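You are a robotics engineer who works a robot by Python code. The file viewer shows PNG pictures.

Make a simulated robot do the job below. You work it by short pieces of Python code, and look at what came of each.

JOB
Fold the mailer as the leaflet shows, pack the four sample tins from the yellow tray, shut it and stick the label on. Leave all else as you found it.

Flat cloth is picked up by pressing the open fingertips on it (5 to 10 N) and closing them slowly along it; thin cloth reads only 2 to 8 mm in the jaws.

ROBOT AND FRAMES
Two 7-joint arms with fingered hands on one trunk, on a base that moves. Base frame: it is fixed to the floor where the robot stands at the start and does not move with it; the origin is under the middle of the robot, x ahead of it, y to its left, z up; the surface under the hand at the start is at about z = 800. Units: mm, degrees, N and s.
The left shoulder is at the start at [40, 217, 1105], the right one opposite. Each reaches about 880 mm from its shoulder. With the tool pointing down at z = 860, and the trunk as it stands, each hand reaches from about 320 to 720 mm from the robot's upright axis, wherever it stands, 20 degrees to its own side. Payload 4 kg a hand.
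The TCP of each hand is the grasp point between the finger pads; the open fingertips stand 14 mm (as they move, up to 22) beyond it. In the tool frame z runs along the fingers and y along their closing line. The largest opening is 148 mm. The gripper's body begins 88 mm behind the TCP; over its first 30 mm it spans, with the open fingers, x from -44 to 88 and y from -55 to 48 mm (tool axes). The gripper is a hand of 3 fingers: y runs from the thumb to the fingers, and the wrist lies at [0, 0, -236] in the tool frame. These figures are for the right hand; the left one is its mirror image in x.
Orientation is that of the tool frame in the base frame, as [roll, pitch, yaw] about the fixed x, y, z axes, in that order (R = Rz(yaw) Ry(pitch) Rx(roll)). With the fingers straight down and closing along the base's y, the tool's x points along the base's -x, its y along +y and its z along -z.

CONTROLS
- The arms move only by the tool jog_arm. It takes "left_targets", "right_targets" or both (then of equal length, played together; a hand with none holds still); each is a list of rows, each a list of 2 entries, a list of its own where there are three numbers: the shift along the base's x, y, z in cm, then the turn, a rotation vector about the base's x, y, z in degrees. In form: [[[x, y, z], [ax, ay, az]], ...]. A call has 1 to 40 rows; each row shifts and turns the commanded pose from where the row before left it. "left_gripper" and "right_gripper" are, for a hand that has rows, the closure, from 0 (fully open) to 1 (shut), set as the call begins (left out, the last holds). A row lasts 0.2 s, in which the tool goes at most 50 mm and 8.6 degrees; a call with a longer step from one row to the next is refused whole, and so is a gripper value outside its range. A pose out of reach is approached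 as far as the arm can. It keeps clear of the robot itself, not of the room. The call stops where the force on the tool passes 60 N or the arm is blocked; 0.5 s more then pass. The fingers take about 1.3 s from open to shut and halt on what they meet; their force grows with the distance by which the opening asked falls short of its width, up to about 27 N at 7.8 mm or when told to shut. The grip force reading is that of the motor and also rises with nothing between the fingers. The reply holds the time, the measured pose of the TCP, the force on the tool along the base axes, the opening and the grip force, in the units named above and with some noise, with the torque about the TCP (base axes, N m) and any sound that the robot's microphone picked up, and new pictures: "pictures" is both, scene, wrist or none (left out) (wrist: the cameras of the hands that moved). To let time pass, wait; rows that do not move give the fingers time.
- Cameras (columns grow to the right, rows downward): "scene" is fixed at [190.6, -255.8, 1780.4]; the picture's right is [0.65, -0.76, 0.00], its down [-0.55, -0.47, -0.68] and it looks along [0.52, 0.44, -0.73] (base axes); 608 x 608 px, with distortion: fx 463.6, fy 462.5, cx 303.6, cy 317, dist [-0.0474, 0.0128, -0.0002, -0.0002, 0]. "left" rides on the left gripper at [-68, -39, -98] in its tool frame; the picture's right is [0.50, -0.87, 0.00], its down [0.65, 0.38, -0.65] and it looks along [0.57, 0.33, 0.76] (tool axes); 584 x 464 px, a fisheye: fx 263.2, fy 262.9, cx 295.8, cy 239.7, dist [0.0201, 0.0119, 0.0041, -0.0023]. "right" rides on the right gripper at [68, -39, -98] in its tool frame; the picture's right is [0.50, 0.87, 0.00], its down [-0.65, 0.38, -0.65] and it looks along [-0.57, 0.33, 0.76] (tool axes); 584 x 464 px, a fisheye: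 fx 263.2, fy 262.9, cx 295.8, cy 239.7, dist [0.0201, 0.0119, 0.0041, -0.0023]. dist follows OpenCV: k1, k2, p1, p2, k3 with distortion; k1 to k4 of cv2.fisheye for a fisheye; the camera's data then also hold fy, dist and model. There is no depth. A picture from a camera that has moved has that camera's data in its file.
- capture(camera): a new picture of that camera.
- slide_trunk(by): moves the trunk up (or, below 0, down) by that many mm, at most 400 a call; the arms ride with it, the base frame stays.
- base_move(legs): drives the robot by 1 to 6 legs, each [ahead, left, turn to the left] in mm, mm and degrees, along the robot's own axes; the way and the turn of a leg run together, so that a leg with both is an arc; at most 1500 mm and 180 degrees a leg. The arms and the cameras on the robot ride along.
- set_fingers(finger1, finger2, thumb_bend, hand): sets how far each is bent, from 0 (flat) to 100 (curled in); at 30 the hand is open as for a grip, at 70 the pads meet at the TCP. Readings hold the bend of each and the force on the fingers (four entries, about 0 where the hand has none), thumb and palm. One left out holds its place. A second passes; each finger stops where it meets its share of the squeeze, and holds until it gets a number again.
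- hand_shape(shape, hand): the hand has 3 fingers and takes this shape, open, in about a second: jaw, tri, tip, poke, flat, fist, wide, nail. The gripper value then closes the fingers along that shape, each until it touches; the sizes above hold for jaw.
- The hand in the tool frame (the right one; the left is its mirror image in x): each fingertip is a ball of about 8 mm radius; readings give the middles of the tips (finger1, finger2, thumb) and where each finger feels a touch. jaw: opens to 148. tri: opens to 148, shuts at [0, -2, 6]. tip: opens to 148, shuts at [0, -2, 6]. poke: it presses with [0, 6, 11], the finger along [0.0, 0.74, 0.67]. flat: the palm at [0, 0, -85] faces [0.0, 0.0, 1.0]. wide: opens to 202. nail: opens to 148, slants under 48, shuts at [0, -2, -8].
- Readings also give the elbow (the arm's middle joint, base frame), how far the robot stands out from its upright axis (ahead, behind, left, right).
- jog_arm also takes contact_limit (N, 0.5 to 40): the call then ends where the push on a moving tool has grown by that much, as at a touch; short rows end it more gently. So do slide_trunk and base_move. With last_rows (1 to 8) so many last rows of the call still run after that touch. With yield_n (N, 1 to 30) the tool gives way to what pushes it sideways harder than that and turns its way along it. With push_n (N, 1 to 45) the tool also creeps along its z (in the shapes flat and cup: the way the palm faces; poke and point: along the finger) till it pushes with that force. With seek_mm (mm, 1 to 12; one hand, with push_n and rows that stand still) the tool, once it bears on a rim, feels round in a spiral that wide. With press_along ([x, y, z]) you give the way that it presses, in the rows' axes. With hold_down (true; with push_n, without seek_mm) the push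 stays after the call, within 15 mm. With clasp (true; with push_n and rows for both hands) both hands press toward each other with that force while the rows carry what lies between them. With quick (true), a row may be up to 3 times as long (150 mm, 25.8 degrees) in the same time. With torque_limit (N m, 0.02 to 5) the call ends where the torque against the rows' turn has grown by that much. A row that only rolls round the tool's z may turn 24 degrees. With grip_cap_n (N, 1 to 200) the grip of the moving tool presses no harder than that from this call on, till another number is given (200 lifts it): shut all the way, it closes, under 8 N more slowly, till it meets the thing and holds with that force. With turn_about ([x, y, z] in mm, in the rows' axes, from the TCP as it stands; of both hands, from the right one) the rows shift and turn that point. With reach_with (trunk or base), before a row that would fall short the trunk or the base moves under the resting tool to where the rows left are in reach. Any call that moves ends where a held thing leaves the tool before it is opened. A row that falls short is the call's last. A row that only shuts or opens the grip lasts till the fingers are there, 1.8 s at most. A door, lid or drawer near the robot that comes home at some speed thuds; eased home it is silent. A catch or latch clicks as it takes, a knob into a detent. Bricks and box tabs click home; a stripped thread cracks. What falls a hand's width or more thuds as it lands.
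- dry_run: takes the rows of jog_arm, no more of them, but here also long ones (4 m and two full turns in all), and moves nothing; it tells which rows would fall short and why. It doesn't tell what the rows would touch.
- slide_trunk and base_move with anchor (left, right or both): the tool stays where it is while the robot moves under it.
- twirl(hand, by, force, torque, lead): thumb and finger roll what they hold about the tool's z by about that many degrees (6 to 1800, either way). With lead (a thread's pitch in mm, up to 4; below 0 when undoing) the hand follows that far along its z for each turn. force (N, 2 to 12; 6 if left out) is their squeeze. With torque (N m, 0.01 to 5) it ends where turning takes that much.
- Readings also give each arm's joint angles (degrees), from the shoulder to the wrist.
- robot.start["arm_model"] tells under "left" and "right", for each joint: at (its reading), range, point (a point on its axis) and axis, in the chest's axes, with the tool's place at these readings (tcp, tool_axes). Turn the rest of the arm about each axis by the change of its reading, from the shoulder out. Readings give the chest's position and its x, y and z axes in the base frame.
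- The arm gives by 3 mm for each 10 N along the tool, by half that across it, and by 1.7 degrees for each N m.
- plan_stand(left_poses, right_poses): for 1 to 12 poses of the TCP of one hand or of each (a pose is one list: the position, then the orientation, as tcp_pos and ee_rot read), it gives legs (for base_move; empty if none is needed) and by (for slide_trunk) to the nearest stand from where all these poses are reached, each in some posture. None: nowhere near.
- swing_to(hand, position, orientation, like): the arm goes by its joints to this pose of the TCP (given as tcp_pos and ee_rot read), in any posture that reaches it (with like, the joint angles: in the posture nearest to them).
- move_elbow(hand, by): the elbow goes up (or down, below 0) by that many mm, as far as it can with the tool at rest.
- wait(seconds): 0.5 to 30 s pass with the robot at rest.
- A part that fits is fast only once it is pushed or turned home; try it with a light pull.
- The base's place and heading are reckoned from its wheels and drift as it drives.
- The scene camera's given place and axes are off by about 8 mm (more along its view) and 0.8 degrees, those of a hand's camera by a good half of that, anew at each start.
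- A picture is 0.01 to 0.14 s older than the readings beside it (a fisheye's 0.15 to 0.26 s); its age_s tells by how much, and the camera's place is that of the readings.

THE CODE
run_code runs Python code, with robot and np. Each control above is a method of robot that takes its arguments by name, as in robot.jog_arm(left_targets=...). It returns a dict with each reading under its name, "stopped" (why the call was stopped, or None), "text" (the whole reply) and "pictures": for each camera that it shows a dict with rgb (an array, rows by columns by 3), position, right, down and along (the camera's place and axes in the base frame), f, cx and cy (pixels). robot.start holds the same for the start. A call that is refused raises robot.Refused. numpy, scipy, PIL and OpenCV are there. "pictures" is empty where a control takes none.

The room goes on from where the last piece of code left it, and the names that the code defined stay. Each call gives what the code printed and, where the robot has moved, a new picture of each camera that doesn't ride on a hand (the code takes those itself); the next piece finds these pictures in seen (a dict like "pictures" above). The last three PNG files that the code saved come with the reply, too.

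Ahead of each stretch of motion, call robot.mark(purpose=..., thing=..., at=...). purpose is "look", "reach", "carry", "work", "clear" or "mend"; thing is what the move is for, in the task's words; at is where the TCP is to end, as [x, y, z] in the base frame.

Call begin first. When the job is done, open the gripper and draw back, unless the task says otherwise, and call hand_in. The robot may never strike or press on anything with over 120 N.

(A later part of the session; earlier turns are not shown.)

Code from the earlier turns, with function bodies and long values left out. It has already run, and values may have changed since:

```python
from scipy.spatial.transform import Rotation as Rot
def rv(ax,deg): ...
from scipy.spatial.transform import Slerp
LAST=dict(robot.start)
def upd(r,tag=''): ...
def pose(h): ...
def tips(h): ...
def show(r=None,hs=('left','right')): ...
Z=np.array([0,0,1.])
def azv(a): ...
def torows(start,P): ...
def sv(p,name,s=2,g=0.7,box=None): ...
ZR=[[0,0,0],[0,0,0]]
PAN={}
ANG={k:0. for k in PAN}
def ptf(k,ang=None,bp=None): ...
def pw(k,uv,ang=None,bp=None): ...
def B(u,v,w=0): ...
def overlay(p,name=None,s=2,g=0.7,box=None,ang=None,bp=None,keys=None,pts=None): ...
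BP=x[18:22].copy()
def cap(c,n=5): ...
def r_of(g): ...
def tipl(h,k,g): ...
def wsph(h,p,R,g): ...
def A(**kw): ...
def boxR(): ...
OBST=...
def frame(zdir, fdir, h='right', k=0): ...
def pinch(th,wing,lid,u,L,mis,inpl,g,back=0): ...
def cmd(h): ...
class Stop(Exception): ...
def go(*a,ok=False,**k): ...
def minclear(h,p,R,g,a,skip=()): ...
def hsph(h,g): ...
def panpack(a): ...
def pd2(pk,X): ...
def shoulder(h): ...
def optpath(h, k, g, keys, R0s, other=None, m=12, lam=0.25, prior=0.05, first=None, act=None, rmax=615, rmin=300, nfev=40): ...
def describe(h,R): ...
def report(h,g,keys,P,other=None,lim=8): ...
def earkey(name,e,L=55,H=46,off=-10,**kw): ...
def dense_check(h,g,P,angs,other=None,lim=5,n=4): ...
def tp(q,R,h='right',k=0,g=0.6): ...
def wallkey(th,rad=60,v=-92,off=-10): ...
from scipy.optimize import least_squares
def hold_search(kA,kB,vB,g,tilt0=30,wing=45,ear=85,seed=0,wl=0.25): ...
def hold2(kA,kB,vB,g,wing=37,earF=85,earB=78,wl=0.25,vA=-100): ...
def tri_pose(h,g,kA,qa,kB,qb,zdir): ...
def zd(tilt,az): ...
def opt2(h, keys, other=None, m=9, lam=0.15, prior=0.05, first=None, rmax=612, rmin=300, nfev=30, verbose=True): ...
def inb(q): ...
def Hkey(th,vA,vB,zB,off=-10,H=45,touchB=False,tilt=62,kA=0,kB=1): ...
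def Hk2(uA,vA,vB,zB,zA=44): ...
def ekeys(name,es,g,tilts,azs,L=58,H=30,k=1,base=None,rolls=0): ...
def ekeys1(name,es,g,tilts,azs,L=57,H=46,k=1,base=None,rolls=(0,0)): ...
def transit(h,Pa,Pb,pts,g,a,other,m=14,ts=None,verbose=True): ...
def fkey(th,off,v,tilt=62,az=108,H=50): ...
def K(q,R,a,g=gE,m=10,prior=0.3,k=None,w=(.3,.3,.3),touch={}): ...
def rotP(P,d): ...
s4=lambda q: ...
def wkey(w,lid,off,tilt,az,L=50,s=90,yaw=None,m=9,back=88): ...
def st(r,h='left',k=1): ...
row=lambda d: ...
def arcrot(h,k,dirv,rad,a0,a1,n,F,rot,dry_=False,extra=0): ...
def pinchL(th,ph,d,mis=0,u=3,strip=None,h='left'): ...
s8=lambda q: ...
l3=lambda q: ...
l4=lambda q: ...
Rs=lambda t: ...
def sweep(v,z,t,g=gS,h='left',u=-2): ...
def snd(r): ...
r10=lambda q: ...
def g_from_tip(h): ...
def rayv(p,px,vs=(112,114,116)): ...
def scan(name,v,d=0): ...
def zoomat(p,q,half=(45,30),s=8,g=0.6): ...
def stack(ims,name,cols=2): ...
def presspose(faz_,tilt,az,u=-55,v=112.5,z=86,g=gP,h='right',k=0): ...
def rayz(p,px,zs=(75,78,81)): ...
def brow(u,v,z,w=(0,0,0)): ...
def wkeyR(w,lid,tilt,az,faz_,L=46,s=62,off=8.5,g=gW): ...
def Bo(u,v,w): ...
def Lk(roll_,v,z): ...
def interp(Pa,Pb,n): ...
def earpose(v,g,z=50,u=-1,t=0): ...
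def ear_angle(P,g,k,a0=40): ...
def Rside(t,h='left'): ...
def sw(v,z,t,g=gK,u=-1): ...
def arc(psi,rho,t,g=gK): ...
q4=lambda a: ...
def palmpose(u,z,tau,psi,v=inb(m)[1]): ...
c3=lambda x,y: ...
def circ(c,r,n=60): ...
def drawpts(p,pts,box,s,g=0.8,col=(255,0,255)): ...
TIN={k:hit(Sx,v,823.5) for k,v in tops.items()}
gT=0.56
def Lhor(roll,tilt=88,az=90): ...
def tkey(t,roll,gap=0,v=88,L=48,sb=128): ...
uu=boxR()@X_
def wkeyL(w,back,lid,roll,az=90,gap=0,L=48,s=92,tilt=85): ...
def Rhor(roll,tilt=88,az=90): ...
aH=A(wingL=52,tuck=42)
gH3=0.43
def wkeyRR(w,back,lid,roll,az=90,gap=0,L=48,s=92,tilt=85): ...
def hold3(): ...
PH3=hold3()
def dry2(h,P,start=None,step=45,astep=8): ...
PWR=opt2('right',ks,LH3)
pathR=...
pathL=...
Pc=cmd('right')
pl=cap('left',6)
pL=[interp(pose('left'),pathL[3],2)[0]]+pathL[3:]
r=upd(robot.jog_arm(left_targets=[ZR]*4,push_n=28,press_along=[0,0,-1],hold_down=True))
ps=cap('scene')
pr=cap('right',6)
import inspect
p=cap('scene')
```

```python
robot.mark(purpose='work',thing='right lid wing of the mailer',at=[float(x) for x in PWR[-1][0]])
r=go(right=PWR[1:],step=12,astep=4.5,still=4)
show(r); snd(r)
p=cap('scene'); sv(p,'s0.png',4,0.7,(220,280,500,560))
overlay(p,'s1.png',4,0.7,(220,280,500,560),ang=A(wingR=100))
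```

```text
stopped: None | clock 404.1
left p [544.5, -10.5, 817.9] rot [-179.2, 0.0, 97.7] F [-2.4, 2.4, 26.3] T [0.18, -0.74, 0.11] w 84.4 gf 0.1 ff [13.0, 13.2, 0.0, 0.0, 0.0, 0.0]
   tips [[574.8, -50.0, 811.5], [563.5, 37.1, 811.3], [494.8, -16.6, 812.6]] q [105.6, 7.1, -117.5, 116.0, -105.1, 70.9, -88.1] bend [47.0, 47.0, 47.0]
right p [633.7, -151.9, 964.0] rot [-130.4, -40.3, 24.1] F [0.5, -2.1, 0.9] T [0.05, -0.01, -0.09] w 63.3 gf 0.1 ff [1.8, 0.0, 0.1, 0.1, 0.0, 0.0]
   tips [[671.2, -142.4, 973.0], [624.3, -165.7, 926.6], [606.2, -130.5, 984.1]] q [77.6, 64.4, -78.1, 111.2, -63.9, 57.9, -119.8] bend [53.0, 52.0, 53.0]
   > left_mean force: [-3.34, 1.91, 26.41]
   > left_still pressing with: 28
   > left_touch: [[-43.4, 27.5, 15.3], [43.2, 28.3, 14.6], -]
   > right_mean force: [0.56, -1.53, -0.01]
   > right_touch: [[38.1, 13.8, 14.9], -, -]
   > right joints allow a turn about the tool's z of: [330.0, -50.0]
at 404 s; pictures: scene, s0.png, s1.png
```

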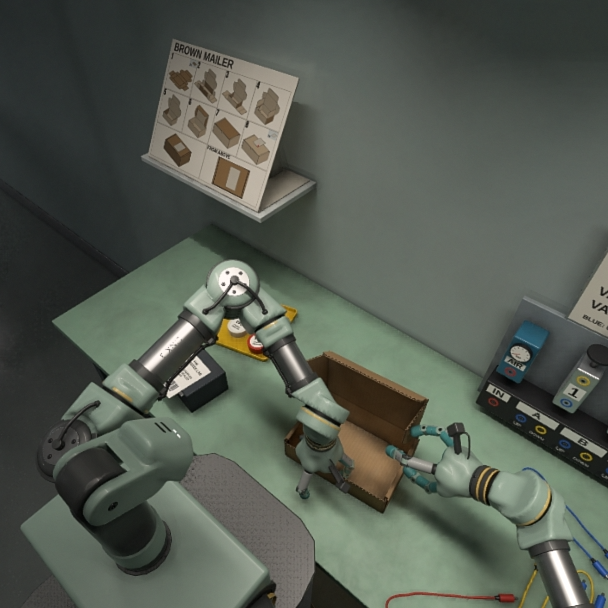

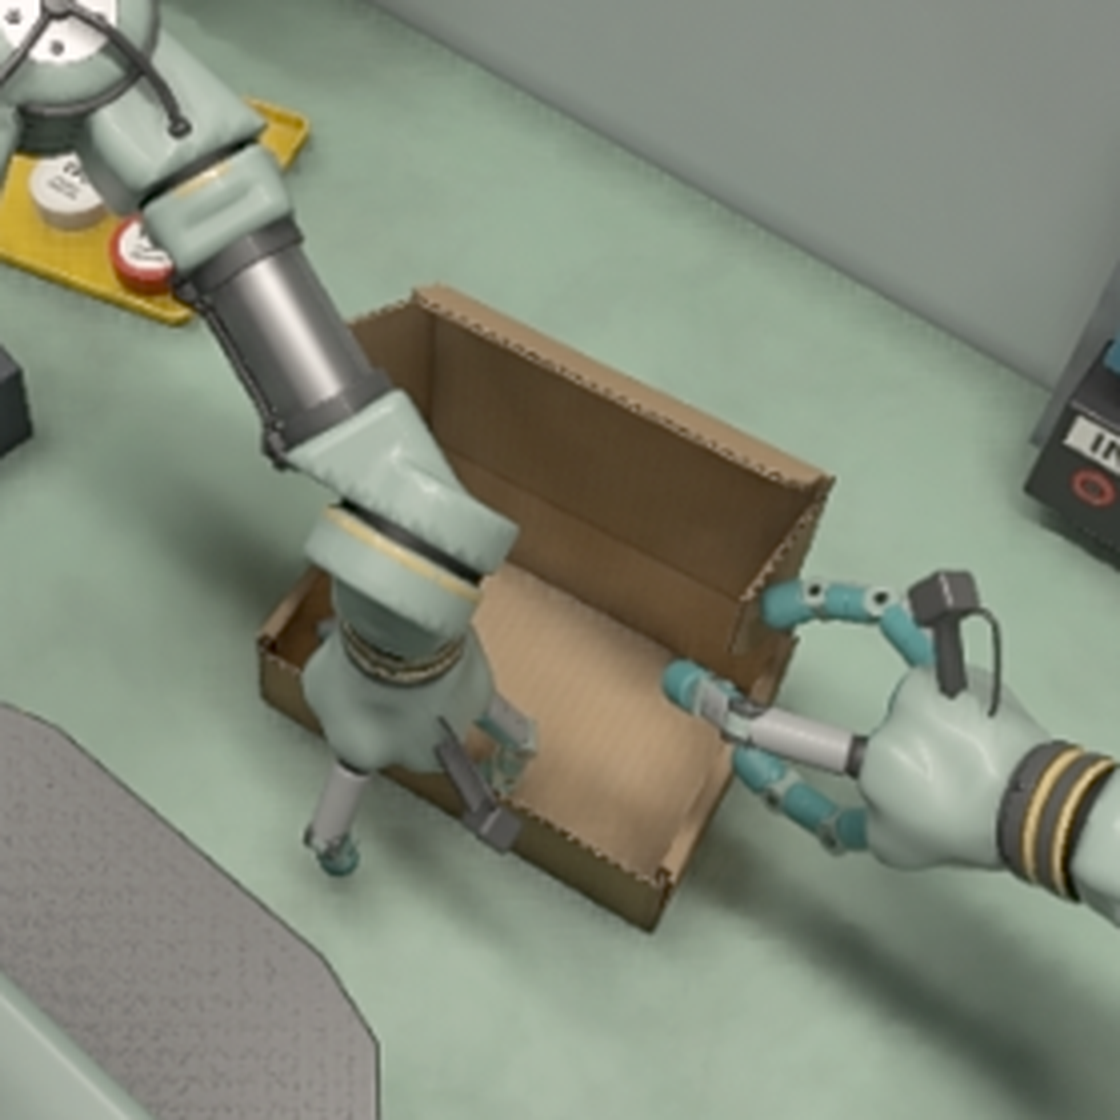

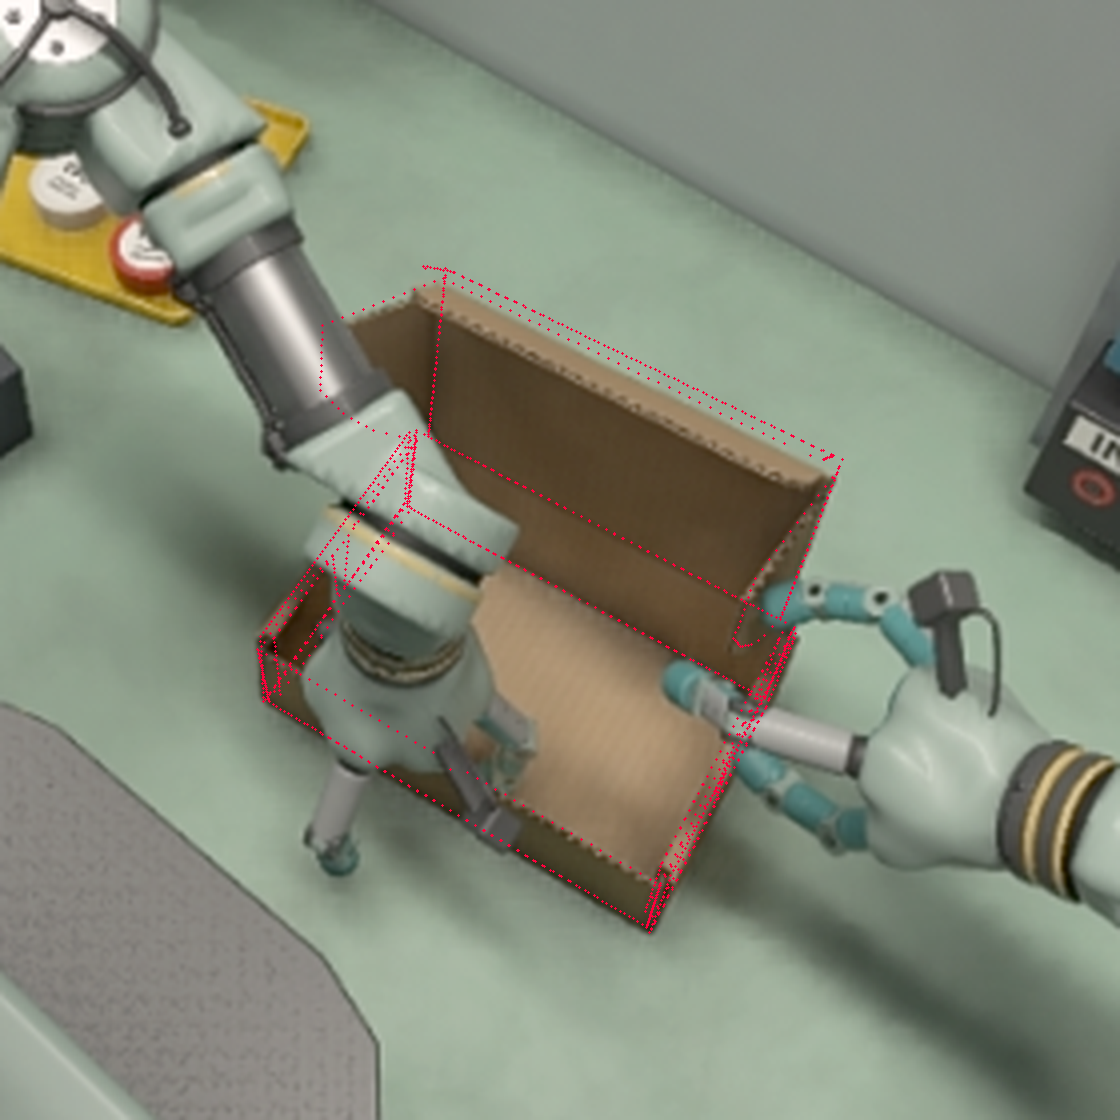

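```python
for h in ['left','right']:
    print(h,[(j['range']) for j in robot.start['arm_model'][h]['joints']] if 'joints' in robot.start['arm_model'][h] else robot.start['arm_model'][h])
print([ (g,round(float(r_of(g)),1)) for g in np.arange(0,1.01,0.1).round(1)])
print(OBST)
```

```text
left {'at': [105.79, 42.23, -97.42, 85.84, -117.0, 115.16, -84.96], 'range': [[-66.0, 170.0], [-23.0, 147.0], [-147.0, 147.0], [2.0, 144.0], [-164.0, 164.0], [-164.0, 164.0], [-172.0, 172.0]], 'point': [[34.7, 146.1, 1.0], [34.7, 216.3, 1.0], [112.7, 289.9, 23.5], [314.9, 439.6, 77.8], [399.3, 400.6, 90.4], [536.4, 271.5, 104.6], [536.9, 271.5, 49.6]], 'axis': [[0.0, -1.0, -0.0003], [-0.2767, -0.0002, 0.9609], [-0.7116, -0.672, -0.2051], [0.191, 0.0959, -0.9769], [-0.7259, 0.6837, -0.0748], [0.0716, 0.8625, 0.5011], [-0.0088, -0.0003, 1.0]], 'slides': [False, False, False, False, False, False, False], 'tcp': [538.5, 271.5, -131.1], 'tool_axes': [[-1.0, -0.0001, -0.0088], [-0.0001, 1.0, 0.0003], [0.0088, 0.0003, -1.0]]}
right {'at': [92.57, 39.34, -80.31, 109.57, -127.86, 124.24, 117.48], 'range': [[-66.0, 170.0], [-23.0, 147.0], [-147.0, 147.0], [2.0, 144.0], [-164.0, 164.0], [-164.0, 164.0], [-172.0, 172.0]], 'point': [[34.7, -146.7, 1.0], [34.7, -216.8, 0.9], [119.3, -286.3, 5.1], [335.3, -425.5, 20.9], [392.0, -353.0, 39.5], [452.7, -177.2, 72.6], [453.1, -177.2, 17.6]], 'axis': [[0.0, -1.0, -0.0003], [0.0496, 0.0003, -0.9988], [0.7724, -0.634, 0.0382], [-0.1554, -0.1304, 0.9792], [0.3214, 0.9306, 0.175], [-0.3952, 0.7686, -0.5031], [0.0085, 0.0005, -1.0]], 'slides': [False, False, False, False, False, False, False], 'tcp': [454.7, -177.1, -163.1], 'tool_axes': [[-1.0, 0.0001, -0.0085], [0.0001, 1.0, 0.0005], [0.0085, 0.0005, -1.0]]}
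[(np.float64(0.0), 82.0), (np.float64(0.1), 74.6), (np.float64(0.2), 67.2), (np.float64(0.3), 59.8), (np.float64(0.4), 52.4), (np.float64(0.5), 45.0), (np.float64(0.6), 37.6), (np.float64(0.7), 30.2), (np.float64(0.8), 22.8), (np.float64(0.9), 15.4), (np.float64(1.0), 8.0)]
{'air': ([908, -900, 800], [1020, -153, 935]), 'gauge': ([930, -900, 800], [1020, -160, 1150]), 'deck': ([0, -215, 0], [403, 215, 968]), 'wall': ([1012, -2000, 0], [1100, 2000, 2000]), 'disp': ([475, 304, 800], [584, 440, 871]), 'disp2': ([580, 335, 800], [599, 424, 871]), 'label': ([440, 343, 860], [575, 440, 876]), 'tray1': ([685, 287, 800], [890, 400, 826]), 'tray2': ([638, 400, 800], [880, 567, 826])}
at 404 s; pictures: none, as the robot has not moved
```

```python
def face(k,uv,a,off,w):
    R,t=ptf(k,a); q=pw(k,[uv[0],uv[1],-(9.5+off)],a)
    return q,np.diag(w)@R.T
def AC(gam,t,w): return A(lid=180-ANG['back']-gam,tuck=t,wingL=w,wingR=w)
def ckey(h,gam,t,w,g,gl=0,gt=0,gw=0,wl=1,wt=1,ww=1,Lt=44,dw=42,sw=106,sl=112,init=None,prior=0.03):
    sg=1 if h=='left' else -1; a=AC(gam,t,w); wk='wingL' if h=='left' else 'wingR'
    T=[(0,)+face('lid',(151+sl,sg*70),a,gl,[.06,.03,wl]),
       (2,)+face('tuck',(300+Lt,sg*62),a,gt,[.3,.05,wt]),
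       (1,)+face(wk,(151+sw,sg*(109.5+dw)),a,gw,[.15,.25,ww])]
    P=np.array([x[1] for x in T]); c=P.mean(0); n=np.cross(P[1]-P[0],P[2]-P[0]); n/=np.linalg.norm(n)
    if n[2]>0: n=-n
    R=frame(n,P[0]-c,h,0) if init is None else init
    return dict(a=a,g=g,t=T,touch={'lid':[0],'tuck':[2],wk:[1]},init=(c-6*R[:,2],R),prior=prior,m=6)
def local(h,K,P):
    wk='wingL' if h=='left' else 'wingR'; o=[]
    for k,pn in((0,'lid'),(2,'tuck'),(1,wk)):
        R,t=ptf(pn,K['a']); x=R.T@(P[0]+P[1]@tipl(h,k,K['g'])-t)
        o.append('%s s%.0f v%.0f gap%.1f'%(pn,x[0]-(300 if pn=='tuck' else 151),abs(x[1])-(109.5 if pn==wk else 0),-x[2]-9.5))
    return ' | '.join(o)
spec=[(92,42,47,.36,5,5,5),(88,55,62,.42,0,0,0),(80,72,85,.48,0,0,0),(72,85,97,.52,0,0,0),(60,95,97,.52,0,0,0),(48,100,96,.52,0,0,0),(36,104,95,.52,0,0,0),(26,105,94,.52,0,0,0)]
KR=[ckey('right',*s) for s in spec]
PC=opt2('right',KR,lam=0.02)
for K,P in zip(KR,PC): print(local('right',K,P))
for P in PC: print(dry2('right',[P]))
```

```text
cost 240.1
tilt 59 az 297 tips [[104, -174, 183], [14, -190, 210], [71, -135, 263]] wr [ 809 -373 1146] []
tilt 57 az 311 tips [[90, -104, 196], [15, -151, 199], [33, -91, 262]] wr [ 823 -294 1151] ['lid/f0T 3', 'tuck/f2T -2', 'wingR/f1T 3']
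tilt 55 az 321 tips [[71, -63, 186], [18, -123, 177], [10, -71, 238]] wr [ 828 -237 1141] ['lid/f0T -0', 'tuck/f2T -1', 'wingR/f1T -1']
tilt 46 az 311 tips [[56, -60, 181], [7, -114, 163], [-10, -63, 216]] wr [ 770 -239 1158] ['lid/f0T -0', 'tuck/f2T -0', 'wingR/f1T -0']
tilt 34 az 296 tips [[38, -60, 169], [-9, -114, 145], [-36, -57, 187]] wr [ 696 -229 1170] ['lid/f0T -0', 'tuck/f2T -0', 'wingR/f1T -0']
tilt 29 az 274 tips [[21, -61, 156], [-22, -115, 125], [-54, -54, 157]] wr [ 629 -227 1160] ['lid/f0T -0', 'tuck/f2T -0', 'wingR/f1T -0']
tilt 30 az 250 tips [[8, -62, 140], [-30, -115, 103], [-65, -53, 125]] wr [ 569 -225 1134] ['lid/f0T -0', 'tuck/f2T -0', 'wingR/f1T -0']
tilt 29 az 223 tips [[-2, -60, 126], [-37, -116, 92], [-71, -49, 99]] wr [ 518 -191 1120] ['lid/f0T -0', 'tuck/f2T -0', 'wingR/f1T -0']
lid s108 v174 gap10.5 | tuck s39 v135 gap4.5 | wingR s132 v107 gap0.4
lid s120 v104 gap3.9 | tuck s56 v91 gap-1.4 | wingR s126 v73 gap-1.7
lid s110 v63 gap0.4 | tuck s46 v71 gap-0.2 | wingR s111 v45 gap-0.0
lid s109 v60 gap0.0 | tuck s44 v63 gap0.0 | wingR s106 v42 gap0.0
lid s103 v60 gap0.1 | tuck s44 v57 gap0.0 | wingR s105 v42 gap0.0
lid s100 v61 gap0.1 | tuck s44 v54 gap0.1 | wingR s105 v42 gap0.0
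lid s97 v62 gap0.1 | tuck s45 v53 gap0.1 | wingR s106 v42 gap0.0
lid s96 v60 gap0.1 | tuck s44 v49 gap0.1 | wingR s114 v36 gap0.0
every row is in reach
every row is in reach
every row is in reach
every row is in reach
every row is in reach
every row is in reach
every row is in reach
every row is in reach
at 404 s; pictures: scene
```

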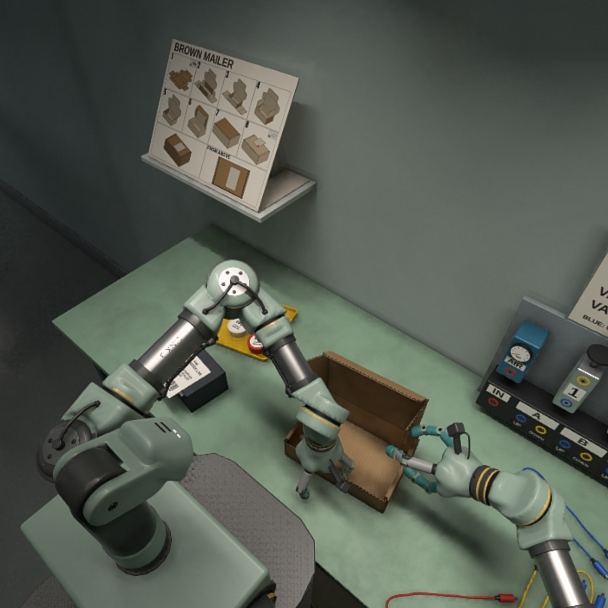

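```python
S,N=hsph('left',0.62)
for s,n in zip(S,N): print(n,s.round(0),end='; ')
print()
R0=PWR[0][1]
def Rinit(h,tilt,az,faz0=0):
    z=zd(tilt,az); return frame(z,uu() if callable(uu) else uu,h,0)
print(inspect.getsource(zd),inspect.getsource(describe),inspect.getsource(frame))
```

```text
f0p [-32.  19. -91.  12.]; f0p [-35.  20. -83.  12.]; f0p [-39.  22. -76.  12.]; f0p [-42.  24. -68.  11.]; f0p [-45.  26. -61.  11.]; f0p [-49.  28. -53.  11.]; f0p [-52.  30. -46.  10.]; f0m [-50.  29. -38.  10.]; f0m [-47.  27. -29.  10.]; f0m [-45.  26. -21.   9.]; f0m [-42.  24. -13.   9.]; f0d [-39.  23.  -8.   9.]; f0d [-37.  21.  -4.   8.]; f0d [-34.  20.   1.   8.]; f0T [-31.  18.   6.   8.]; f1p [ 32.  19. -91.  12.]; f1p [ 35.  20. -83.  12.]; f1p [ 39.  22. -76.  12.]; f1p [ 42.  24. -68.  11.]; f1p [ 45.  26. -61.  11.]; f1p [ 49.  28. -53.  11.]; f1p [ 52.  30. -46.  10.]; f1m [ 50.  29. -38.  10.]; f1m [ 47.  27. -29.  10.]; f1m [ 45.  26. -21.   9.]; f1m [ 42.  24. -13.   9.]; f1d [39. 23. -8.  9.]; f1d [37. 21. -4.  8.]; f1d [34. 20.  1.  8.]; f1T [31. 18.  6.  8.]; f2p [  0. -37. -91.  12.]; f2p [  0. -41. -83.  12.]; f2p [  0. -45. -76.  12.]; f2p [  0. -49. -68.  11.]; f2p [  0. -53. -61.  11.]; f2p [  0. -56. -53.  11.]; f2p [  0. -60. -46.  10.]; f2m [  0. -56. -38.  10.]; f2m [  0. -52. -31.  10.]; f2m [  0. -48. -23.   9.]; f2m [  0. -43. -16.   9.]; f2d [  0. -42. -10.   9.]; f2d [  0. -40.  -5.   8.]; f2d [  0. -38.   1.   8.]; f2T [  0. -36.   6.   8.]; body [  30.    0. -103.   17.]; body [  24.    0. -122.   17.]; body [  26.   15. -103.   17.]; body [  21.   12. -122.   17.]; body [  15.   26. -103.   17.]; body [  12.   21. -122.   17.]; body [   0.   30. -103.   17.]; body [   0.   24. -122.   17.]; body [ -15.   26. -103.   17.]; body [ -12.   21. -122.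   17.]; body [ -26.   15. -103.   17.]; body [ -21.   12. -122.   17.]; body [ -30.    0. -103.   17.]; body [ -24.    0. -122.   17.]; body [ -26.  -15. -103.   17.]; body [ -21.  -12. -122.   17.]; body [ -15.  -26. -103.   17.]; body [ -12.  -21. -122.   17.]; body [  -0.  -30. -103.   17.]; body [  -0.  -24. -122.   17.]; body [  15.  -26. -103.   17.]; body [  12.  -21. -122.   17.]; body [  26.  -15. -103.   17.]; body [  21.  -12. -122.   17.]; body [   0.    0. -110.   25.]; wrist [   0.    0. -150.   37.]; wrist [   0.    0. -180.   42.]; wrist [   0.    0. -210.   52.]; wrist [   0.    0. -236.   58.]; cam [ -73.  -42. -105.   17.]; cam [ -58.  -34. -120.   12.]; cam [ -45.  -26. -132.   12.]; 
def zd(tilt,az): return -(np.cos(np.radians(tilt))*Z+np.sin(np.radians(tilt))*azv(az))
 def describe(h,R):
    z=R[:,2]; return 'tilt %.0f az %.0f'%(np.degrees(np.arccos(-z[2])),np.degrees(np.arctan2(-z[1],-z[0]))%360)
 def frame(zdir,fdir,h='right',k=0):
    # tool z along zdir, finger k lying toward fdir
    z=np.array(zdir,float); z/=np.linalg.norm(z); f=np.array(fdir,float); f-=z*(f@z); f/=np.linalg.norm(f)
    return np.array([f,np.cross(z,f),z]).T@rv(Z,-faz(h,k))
at 404 s; pictures: none, as the robot has not moved
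```

```python
def Rin(h,tilt,az): return frame(zd(tilt,az),boxR()[:,0],h,0)
def ckey2(h,s,init=None,**k):
    K=ckey(h,*s,init=init,**k); sg=1 if h=='left' else -1
    return K
KR=[ckey('right',92,42,47,.34,6,6,6,wl=0.02,init=Rin('right',50,300),prior=0.08),
    ckey('right',86,58,66,.41,0,0,0,wl=0.02,init=Rin('right',50,300),prior=0.08),
    ckey('right',79,73,86,.48,0,0,0,wl=0.05,init=Rin('right',48,300),prior=0.08),
    ckey('right',72,85,97,.52,2,0,0,wl=0.2,init=Rin('right',44,300),prior=0.05)]
for K in KR:
    q=(K['t'][1][1]+K['t'][2][1])/2; R=K['init'][1]
    K['init']=(q-R@(tipl('right',1,K['g'])+tipl('right',2,K['g']))/2,R)
PC=opt2('right',KR,lam=0.05)
for K,P in zip(KR,PC): print(local('right',K,P), inb(P[0]).round())
```

```text
cost 6.5
tilt 55 az 294 tips [[151, -107, 211], [65, -149, 188], [71, -90, 266]] wr [ 818 -315 1163] []
tilt 54 az 304 tips [[110, -84, 201], [39, -135, 182], [37, -80, 253]] wr [ 814 -285 1155] ['tuck/f2T -1', 'wingR/f1T -1']
tilt 51 az 305 tips [[79, -72, 194], [19, -122, 174], [10, -70, 236]] wr [ 784 -268 1156] ['tuck/f2T -1', 'wingR/f1T -1']
tilt 45 az 305 tips [[58, -63, 184], [6, -114, 163], [-10, -63, 216]] wr [ 756 -249 1160] ['lid/f0T 2', 'tuck/f2T -1', 'wingR/f1T -0']
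lid s138 v107 gap55.5 | tuck s42 v90 gap5.8 | wingR s112 v41 gap5.9 [  97. -120.  225.]
lid s123 v84 gap28.2 | tuck s43 v80 gap-0.1 | wingR s110 v42 gap-0.1 [  64. -104.  215.]
lid s117 v72 gap11.4 | tuck s44 v70 gap-0.1 | wingR s109 v43 gap-0.0 [ 38. -92. 205.]
lid s111 v63 gap2.6 | tuck s44 v63 gap-0.0 | wingR s107 v43 gap0.0 [ 20. -84. 192.]
at 404 s; pictures: none, as the robot has not moved
```

```python
PRwait=(B(55,-250,232),Rin('right',57,280))
mid=(B(30,-200,182),Slerp([0,1],Rot.from_matrix([PWR[2][1],PRwait[1]]))(0.35).as_matrix())
path=[PWR[3],(B(11,-160,162),PWR[2][1]),mid,PRwait]
print(dry2('right',path))
robot.mark(purpose='clear',thing='right lid wing of the mailer',at=[float(x) for x in PRwait[0]])
r=go(right=path,step=22,astep=6,still=1)
show(r); snd(r)
p=cap('scene'); pr=cap('right')
overlay(p,'s1.png',4,0.7,(220,280,500,560),ang=A(wingR=47))
overlay(pr,'s2.png',2,0.7,None,ang=A(wingR=47))
```

```text
every row is in reach
stopped: None | clock 407.2
left p [544.4, -10.3, 818.1] rot [-179.3, 0.2, 97.7] F [-4.0, 2.4, 27.8] T [0.1, -0.71, 0.12] w 84.5 gf 0.0 ff [14.1, 13.5, 0.0, 0.0, 0.0, 0.1]
   tips [[574.7, -49.8, 811.8], [563.1, 35.4, 810.9], [494.7, -16.4, 812.7]] q [105.2, 7.0, -117.8, 116.1, -105.7, 70.6, -87.6] bend [47.0, 47.0, 47.0]
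right p [718.1, -271.0, 1031.2] rot [-126.7, -23.5, 27.0] F [-0.3, -0.5, 0.4] T [0.01, 0.02, 0.0] w 64.2 gf 0.1 ff [0.0, 0.0, 0.0, 0.0, 0.0, 0.0]
   tips [[757.3, -259.1, 1026.6], [700.0, -288.7, 999.1], [695.4, -250.0, 1057.0]] q [93.9, 50.8, -86.0, 60.4, -73.1, 116.2, -151.7] bend [52.0, 52.0, 53.0]
   > left_still pressing with: 28
   > left_touch: [[-42.7, 27.3, 15.1], [42.9, 28.1, 15.1], -]
   > right joints allow a turn about the tool's z of: [340.0, -20.0]
at 407 s; pictures: scene, s1.png, s2.png
```

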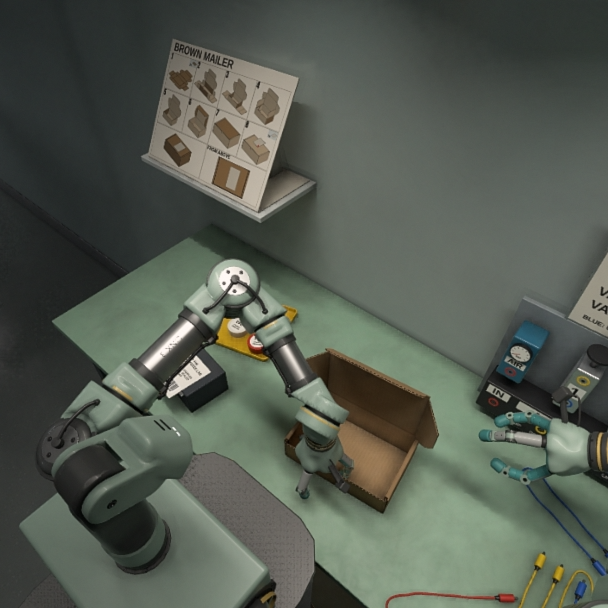

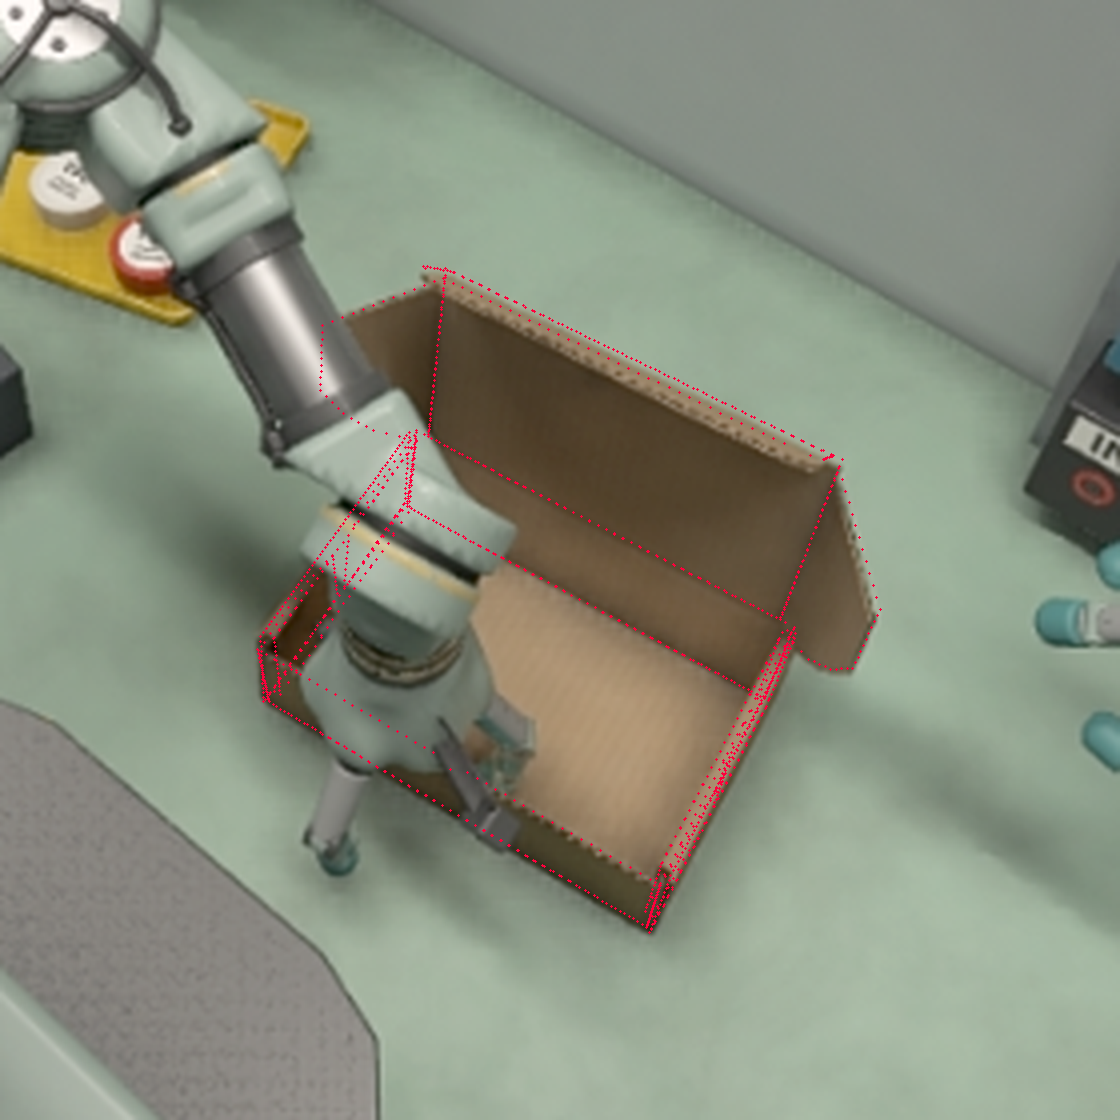

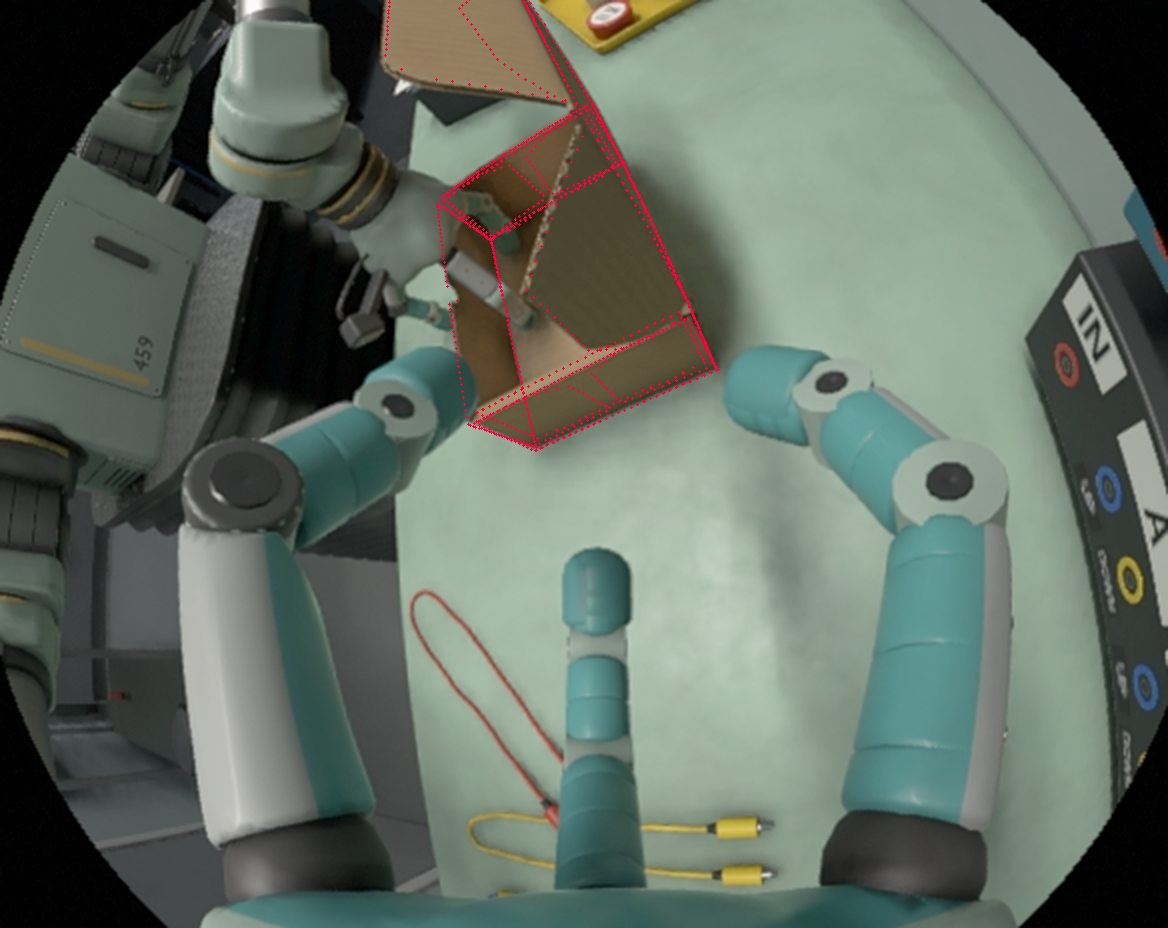

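```python
ANG['wingR']=47; ANG['lid']=3; ANG['tuck']=43
pk=panpack(ANG)
def camR(caz,tv):
    # left hand, camera toward box azimuth caz, wrist leaned by tv=(deg to +u, deg to +v)
    R=frame(-Z,-azv(caz+BP[2]),'left',1)
    t=np.hypot(*tv)
    if t>1e-6: R=rv(np.cross(Z,azv(np.degrees(np.arctan2(tv[1],tv[0]))+BP[2])),t)@R
    return R
def placeP(x,w=12.5):
    R=camR(x[2],x[3:5]); return B(x[0],x[1],w)-6*R[:,2],R
def pclear(x,prev):
    p,R=placeP(x); out=[]
    for g,dz in((.55,0),(.55,30),(.55,60),(.55,95)):
        S,N=wsph('left',p+Z*dz,R,g); d=np.full(len(S),99.)
        for q in pk:
            if q[0]=='base': continue
            d=np.minimum(d,pd2(q,S[:,:3])-S[:,3])
        if dz==0:
            for c in prev:
                cc=B(c[0],c[1],0); dr=np.maximum(0,np.linalg.norm(S[:,:2]-cc[:2],axis=1)-28); dh=np.maximum(0,S[:,2]-825)
                d=np.minimum(d,np.hypot(dr,dh)-S[:,3]+2)
        out.append(d)
    return np.concatenate(out)
def fpack(X,m=9):
    X=X.reshape(4,5); r=[]
    for i,x in enumerate(X):
        r.append(np.maximum(0,m-pclear(x,X[:i]))*0.5)
        r.append([max(0,abs(x[0])+28+14-74),max(0,abs(x[1])+28+12-111.5),0.25*x[3],0.25*x[4]])
        r.append([max(0,64-np.hypot(*(x[:2]-c[:2]))) for c in X[:i]])
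    return np.concatenate(r)
import time; t0=time.time(); best=[]
for X0 in ([[-26,-58,285,0,0],[14,-18,250,-8,0],[-26,20,290,0,0],[14,60,250,-8,0]],
           [[12,-62,270,-8,0],[-28,-22,300,0,0],[14,18,240,-8,0],[-26,58,315,0,0]],
           [[10,-65,270,-8,0],[10,65,330,-8,0],[-32,-30,300,0,0],[-32,30,290,0,0]]):
    X0=np.array(X0,float).ravel()
    def jac(x):
        f0=fpack(x); return np.array([(fpack(x+0.3*e)-f0)/0.3 for e in np.eye(len(x))]).T
    so=least_squares(fpack,X0,jac=jac,x_scale=5,max_nfev=25); X=so.x.reshape(4,5); best.append(X)
    print('cost %.1f'%so.cost, time.time()-t0)
    for i,x in enumerate(X): print(x.round(1),'min clear %.1f'%pclear(x,X[:i]).min(),[round(float(np.hypot(*(x[:2]-c[:2])))) for c in X[:i]])
```

```text
cost 30.7 9.472761869430542
[-27.9 -64.1 289.8  -0.2  16.2] min clear 4.4 []
[ 21.3 -25.2 234.6 -12.1   0.8] min clear 8.2 [63]
[-28.9  14.8 303.1  -0.2   0.7] min clear 8.2 [79, 64]
[ 32.6  53.6 232.7 -15.1  -8. ] min clear 5.8 [132, 80, 73]
cost 30.0 20.088130474090576
[ 16.8 -66.5 269.8 -11.    4.2] min clear 7.0 []
[-31.3 -26.1 302.2   0.4   0.3] min clear 7.5 [63]
[ 19.4  15.3 237.7 -11.6   0.5] min clear 8.0 [82, 65]
[-26.4  58.  312.7  -0.4  -6.1] min clear 2.9 [132, 84, 63]
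cost 29.9 27.21736788749695
[ 24.8 -71.8 267.7 -14.3  11. ] min clear 7.8 []
[ 16.1  69.5 326.6 -15.4 -13.8] min clear 6.7 [142]
[-25.5 -34.3 306.3  -1.    0.5] min clear 8.1 [63, 112]
[-32.5  29.1 296.4   0.8   3.4] min clear 5.8 [116, 63, 64]
at 407 s; pictures: none, as the robot has not moved
```

```python
def pclear(x,prev,g=.57,names=False):
    p,R=placeP(x); out=[]; info=[]
    for dz in(0,30,60,95):
        S,N=wsph('left',p+Z*dz,R,g); d=np.full(len(S),99.)
        for q in pk:
            if q[0] not in('front','back','lid','tuck','inL','inR','stripL','stripR','wingL','wingR'): continue
            e=pd2(q,S[:,:3])-S[:,3]; d=np.minimum(d,e)
            if names and e.min()<8: info.append('%d:%s/%s %.0f'%(dz,q[0],N[e.argmin()],e.min()))
        if dz==0:
            for c in prev:
                cc=B(c[0],c[1],0); dr=np.maximum(0,np.linalg.norm(S[:,:2]-cc[:2],axis=1)-28); dh=np.maximum(0,S[:,2]-825)
                e=np.hypot(dr,dh)-S[:,3]; d=np.minimum(d,e+1)
                if names and e.min()<8: info.append('tin/%s %.0f'%(N[e.argmin()],e.min()))
        out.append(d)
    return info if names else np.array(out).min(0)
def fpack(X,m=7):
    X=X.reshape(4,5); r=[]
    for i,x in enumerate(X):
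        r.append(np.maximum(0,m-pclear(x,X[:i])))
        r.append([max(0,abs(x[0])+28+14-74),max(0,abs(x[1])+28+12-111.5),0.12*x[3],0.12*x[4],3*max(0,np.hypot(*x[3:5])-9.5)])
        r.append([max(0,62.5-np.hypot(*(x[:2]-c[:2]))) for c in X[:i]])
    return np.concatenate(r)
t0=time.time(); best2=[]
for X0 in best+[np.array([[-20,-62,290,0,4],[18,-22,250,-9,0],[-26,20,290,0,0],[12,66,210,-9,0]]),np.array([[12,-66,270,-9,0],[12,66,330,-9,0],[-30,-25,300,0,0],[-25,35,290,0,0]])]:
    X0=np.array(X0,float).ravel()
    def jac(x):
        f0=fpack(x); return np.array([(fpack(x+0.3*e)-f0)/0.3 for e in np.eye(len(x))]).T
    so=least_squares(fpack,X0,jac=jac,x_scale=5,max_nfev=25); X=so.x.reshape(4,5); best2.append(X)
    print('cost %.1f'%so.cost, time.time()-t0)
    for i,x in enumerate(X): print(x.round(1),'min clear %.1f'%pclear(x,X[:i]).min(),[round(float(np.hypot(*(x[:2]-c[:2])))) for c in X[:i]],pclear(x,X[:i],names=True))
```

```text
cost 85.0 6.158064365386963
[-28.8 -63.2 286.9   0.5   9.6] min clear 1.8 [] ['0:front/f2p 2', '0:stripR/f2p 4', '0:inR/f2p 2', '30:tuck/wrist 6', '30:inR/f2m 8']
[ 17.  -26.1 233.1 -10.3   0.1] min clear 5.2 [59] ['tin/f2d 6', '30:tuck/wrist 5', '60:tuck/wrist 7']
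[-29.4  14.6 303.1  -0.2   0.6] min clear 7.7 [78, 62] ['tin/f2d 8', 'tin/f0d 7']
[ 25.6  49.7 231.3 -12.   -0.8] min clear 3.6 [125, 76, 65] ['0:stripL/f1p 5', '0:inL/f1p 4', 'tin/f0d 4', 'tin/f2m 5', '30:tuck/wrist 4', '60:tuck/wrist 5']
cost 20.9 12.188186883926392
[ 15.2 -66.5 269.7  -9.9   2.6] min clear 5.3 [] ['0:stripR/f0p 7', '0:inR/f0p 6', '30:tuck/wrist 5', '60:tuck/wrist 7']
[-31.6 -27.3 303.3   0.5   0.5] min clear 6.4 [61] ['0:front/f1p 7', 'tin/f0d 5']
[ 16.7  14.6 237.7 -10.3  -0.1] min clear 5.3 [81, 64] ['tin/f2d 7', '30:tuck/wrist 5', '60:tuck/wrist 7']
[-26.7  58.3 311.8  -0.3  -7.8] min clear 4.1 [132, 86, 62] ['0:front/f1p 4', '0:stripL/f1p 6', '0:inL/f1p 4', 'tin/f2m 4', '30:tuck/wrist 7', '30:inL/f1m 8']
cost 71.1 17.630186796188354
[ 19.4 -67.4 269.9 -10.7   2.7] min clear 4.5 [] ['0:stripR/f0p 6', '0:inR/f2p 5', '30:tuck/wrist 4', '30:stripR/f2p 8', '30:inR/f2m 7', '60:tuck/wrist 6']
[  0.9  71.5 329.7  -6.8  -7.8] min clear 3.2 [140] ['0:lid/cam 4', '0:stripL/f0p 8', '0:inL/f1p 5', '30:lid/cam 5', '30:tuck/wrist 6', '30:stripL/f1m 8', '30:inL/f1m 6', '60:lid/cam 5', '95:lid/cam 6', '95:tuck/cam 3']
[-27.2 -32.3 308.6  -0.1   0.9] min clear 5.8 [58, 108] ['0:front/f1p 6', 'tin/f0d 5', '30:tuck/wrist 7']
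[-36.   27.6 297.3   2.    9.3] min clear 5.2 [110, 57, 61] ['0:front/f2p 5', 'tin/f2T 4', '30:tuck/wrist 6']
cost 130.1 23.09558129310608
[-10.2 -85.3 209.1  -2.   -9.7] min clear 1.7 [] ['0:front/f2p 7', '0:inR/f0T 3', '30:tuck/wrist 7', '30:inR/f0T 3', '60:stripR/f0d 2', '60:inR/f0T 3']
[ 12.  -27.2 267.   -9.6   0.3] min clear 6.9 [62] ['tin/f2d 6', '30:tuck/wrist 7']
[-32.3  18.3 301.7   1.    2.1] min clear 7.1 [106, 63] ['0:front/f1p 8', '30:tuck/wrist 7']
[ 11.9  62.6 210.   -9.5   0.6] min clear 6.6 [150, 90, 63] ['0:inL/f1p 7', 'tin/f0m 6', 'tin/f0d 6', '30:tuck/wrist 7']
cost 71.1 28.788068056106567
[ 19.3 -67.2 269.9 -10.7   2.6] min clear 4.5 [] ['0:stripR/f0p 6', '0:inR/f2p 5', '30:tuck/wrist 4', '30:stripR/f2p 8', '30:inR/f2m 7', '60:tuck/wrist 6']
[  1.1  71.5 329.7  -6.9  -7.7] min clear 3.1 [140] ['0:lid/cam 4', '0:stripL/f0p 8', '0:inL/f1p 5', '30:lid/cam 5', '30:tuck/wrist 6', '30:stripL/f1m 8', '30:inL/f1m 6', '60:lid/cam 5', '95:lid/cam 6', '95:tuck/cam 3']
[-27.2 -32.1 308.5  -0.1   0.8] min clear 5.8 [58, 107] ['0:front/f1p 6', 'tin/f0d 5', '30:tuck/wrist 7']
[-36.1  27.8 297.4   2.    9.3] min clear 5.2 [110, 57, 61] ['0:front/f2p 5', 'tin/f2T 4', '30:tuck/wrist 6']
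at 407 s; pictures: none, as the robot has not moved
```

```python
from scipy.interpolate import BSpline
SLOT=[np.array(x,float) for x in([14,-66,270,-9.8,2.5],[-31.5,-26.5,303,0,0],[16,15.5,238,-10,0],[-26,58.5,312,0,-7.5])]
ORDER=['blue','red','green','white']
def spl(pts,Ra,Rb,n=24,t0=0.15,t1=0.9):
    pts=np.array(pts,float); k=min(3,len(pts)-1); kn=np.r_[[0]*k,np.linspace(0,1,len(pts)-k+1),[1]*k]
    c=BSpline(kn,pts,k)(np.linspace(0,1,400)); s=np.r_[0,np.cumsum(np.linalg.norm(np.diff(c,axis=0),axis=1))]; s/=s[-1]
    sl=Slerp([0,1],Rot.from_matrix([Ra,Rb])); out=[]
    for t in np.linspace(0,1,n+1)[1:]:
        x=np.clip((t-t0)/(t1-t0),0,1); x=x*x*(3-2*x)
        out.append((np.array([np.interp(t,s,c[:,i]) for i in range(3)]),sl(x).as_matrix()))
    return out
def graspP(i,xy,dz=0,dcaz=0,zt=815.5):
    x=SLOT[i]; tv=x[3:5]*min(1,5.8/max(1e-6,np.hypot(*x[3:5]))); R=rv(Z,dcaz)@camR(x[2],tv)
    return np.array([xy[0],xy[1],zt+dz])-6*R[:,2],R
print({k:v for k,v in LAST.items() if 'elbow' in k}, TIN)
s=cmd('left'); print(s[0])
G=graspP(0,TIN['blue'],55)
up=s[0]+Z*88
P=[(up,s[1])]+spl([up,up+Z*30,B(-60,170,125),[660,330,915],G[0]+[-15,-5,30],G[0]],s[1],G[1],t0=0.0)
dense_check('left',.43,[s]+P,ANG,None,8,2)
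print(dry2('left',P,s))
for p,R in P[::3]: print(p.round(),describe('left',R))
```

```text
{'left_elbow': [576.2, 235.9, 1189.8], 'right_elbow': [474.1, -479.5, 1129.2]} {'red': array([728.5 , 341.09, 823.5 ]), 'white': array([734.96, 424.15, 823.5 ]), 'blue': array([812.71, 390.21, 823.5 ]), 'green': array([786.99, 498.3 , 823.5 ])}
[543.91  -8.68 807.26]
{'9:wingL/f0p': 4.0, '10:wingL/f0p': 8.0}
every row is in reach
[544.  -9. 895.] tilt 1 az 24
[549.  46. 923.] tilt 1 az 49
[561. 112. 925.] tilt 1 az 130
[582. 175. 923.] tilt 2 az 154
[613. 234. 920.] tilt 3 az 163
[653. 288. 917.] tilt 4 az 168
[702. 332. 913.] tilt 5 az 172
[759. 367. 905.] tilt 6 az 173
[812. 390. 876.] tilt 6 az 173
at 407 s; pictures: scene
```

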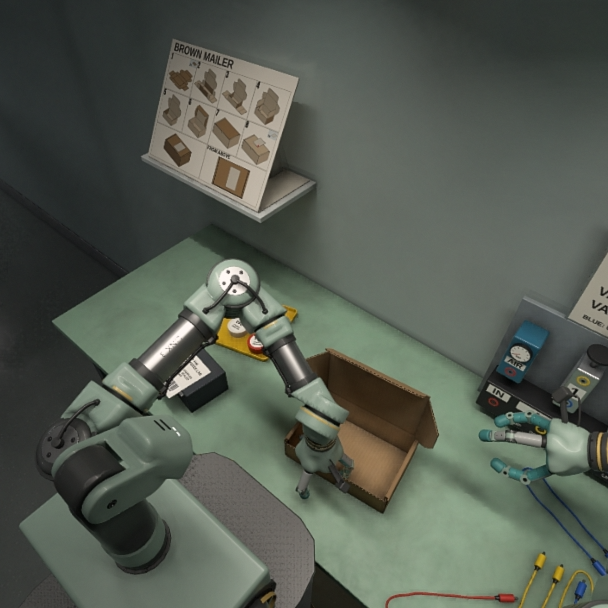

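```python
up=s[0]+Z*90
P=[(up,s[1])]+spl([up,up+Z*30,B(-72,205,125),[655,345,918],G[0]+[-15,-5,30],G[0]],s[1],G[1],t0=0.0)
dense_check('left',.43,[s]+P,ANG,None,14,2)
robot.mark(purpose='reach',thing='blue sample tin',at=[float(x) for x in graspP(0,TIN['blue'])[0]])
r=go(left=P,start={'left':s},step=36,still=2)
show(r,('left',)); snd(r)
p=cap('scene'); pl=cap('left')
overlay(p,'s1.png',4,0.7,(220,280,500,560))
def tinpts(d=TIN): return np.vstack([circ(c,28) for c in d.values()])
drawpts(pl,tinpts(),(0,0,584,464),2).save('s2.png')
```

```text
{}
stopped: stopped in row 20 (left hand): the arm was blocked (hand on something outside); the commanded pose is now the measured one | clock 411.6
left p [793.9, 384.2, 888.3] rot [177.7, 3.6, 126.7] F [-0.6, -0.3, 0.4] T [0.02, 0.03, 0.02] w 84.9 gf 0.0 ff [0.0, 0.0, 0.0, 0.1, 0.0, 0.0]
   tips [[841.2, 363.4, 885.8], [787.9, 434.3, 880.6], [754.0, 354.6, 880.3]] q [107.3, 40.7, -124.3, 62.6, -91.9, 85.9, -153.1] bend [47.0, 47.0, 47.0]
right p [717.9, -270.7, 1031.3] rot [-126.7, -23.6, 26.9] F [0.6, 0.1, 0.1] T [-0.03, 0.0, 0.0] w 64.2 gf 0.1 ff [0.0, 0.0, 0.0, 0.0, 0.0, 0.1]
   tips [[757.2, -258.8, 1026.8], [699.8, -288.3, 999.1], [695.2, -249.7, 1057.1]] q [93.9, 50.9, -86.0, 60.6, -73.1, 116.1, -151.6] bend [52.0, 52.0, 53.0]
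   > left joints allow a turn about the tool's z of: [10.0, -320.0]
   > the left wrist leant on something, up to 35 N
   > stops so far: 1
   > stopped in row 20 (left hand): the arm was blocked (hand on something outside); the commanded pose is now the measured one
Traceback (most recent call last):
  File "code228", line 6, in <module>
    r=go(left=P,start={'left':s},step=36,still=2)
  File "code56", line 6, in go
    if r['stopped'] and not ok: show(r); raise Stop(r['stopped'])
                                         ^^^^^^^^^^^^^^^^^^^^^^^^
Stop: stopped in row 20 (left hand): the arm was blocked (hand on something outside); the commanded pose is now the measured one
at 412 s; pictures: scene
```

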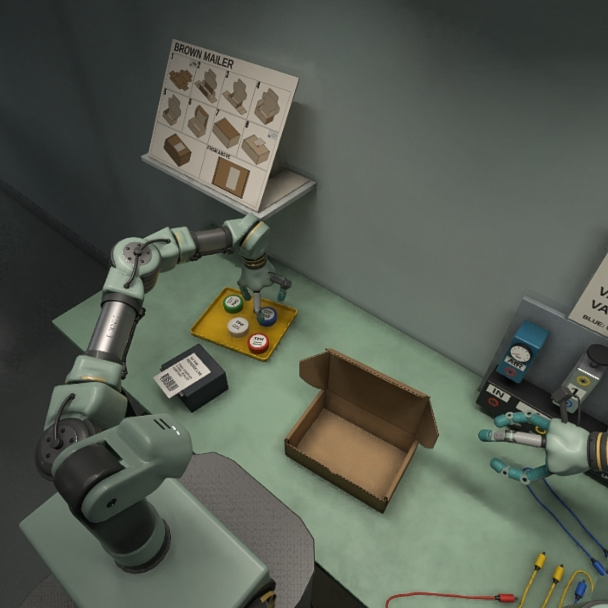

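```python
p=cap('scene'); pl=cap('left'); pr=cap('right')
sv(p,'s0.png',5,0.7,(130,130,350,370))
def tinpts(d=TIN): return np.vstack([circ(c,28) for c in d.values()])
drawpts(pl,tinpts(),(0,0,584,464),2).save('s2.png')
sv(pr,'s1.png',2,0.7)
print(LAST['left_elbow'],LAST['chest position'])
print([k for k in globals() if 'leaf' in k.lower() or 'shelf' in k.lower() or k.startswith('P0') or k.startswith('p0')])
```

```text
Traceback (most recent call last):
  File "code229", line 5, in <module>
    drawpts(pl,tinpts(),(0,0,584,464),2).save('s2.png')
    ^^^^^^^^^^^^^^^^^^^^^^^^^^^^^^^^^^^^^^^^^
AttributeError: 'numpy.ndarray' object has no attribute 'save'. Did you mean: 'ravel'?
at 412 s; pictures: s0.png
```

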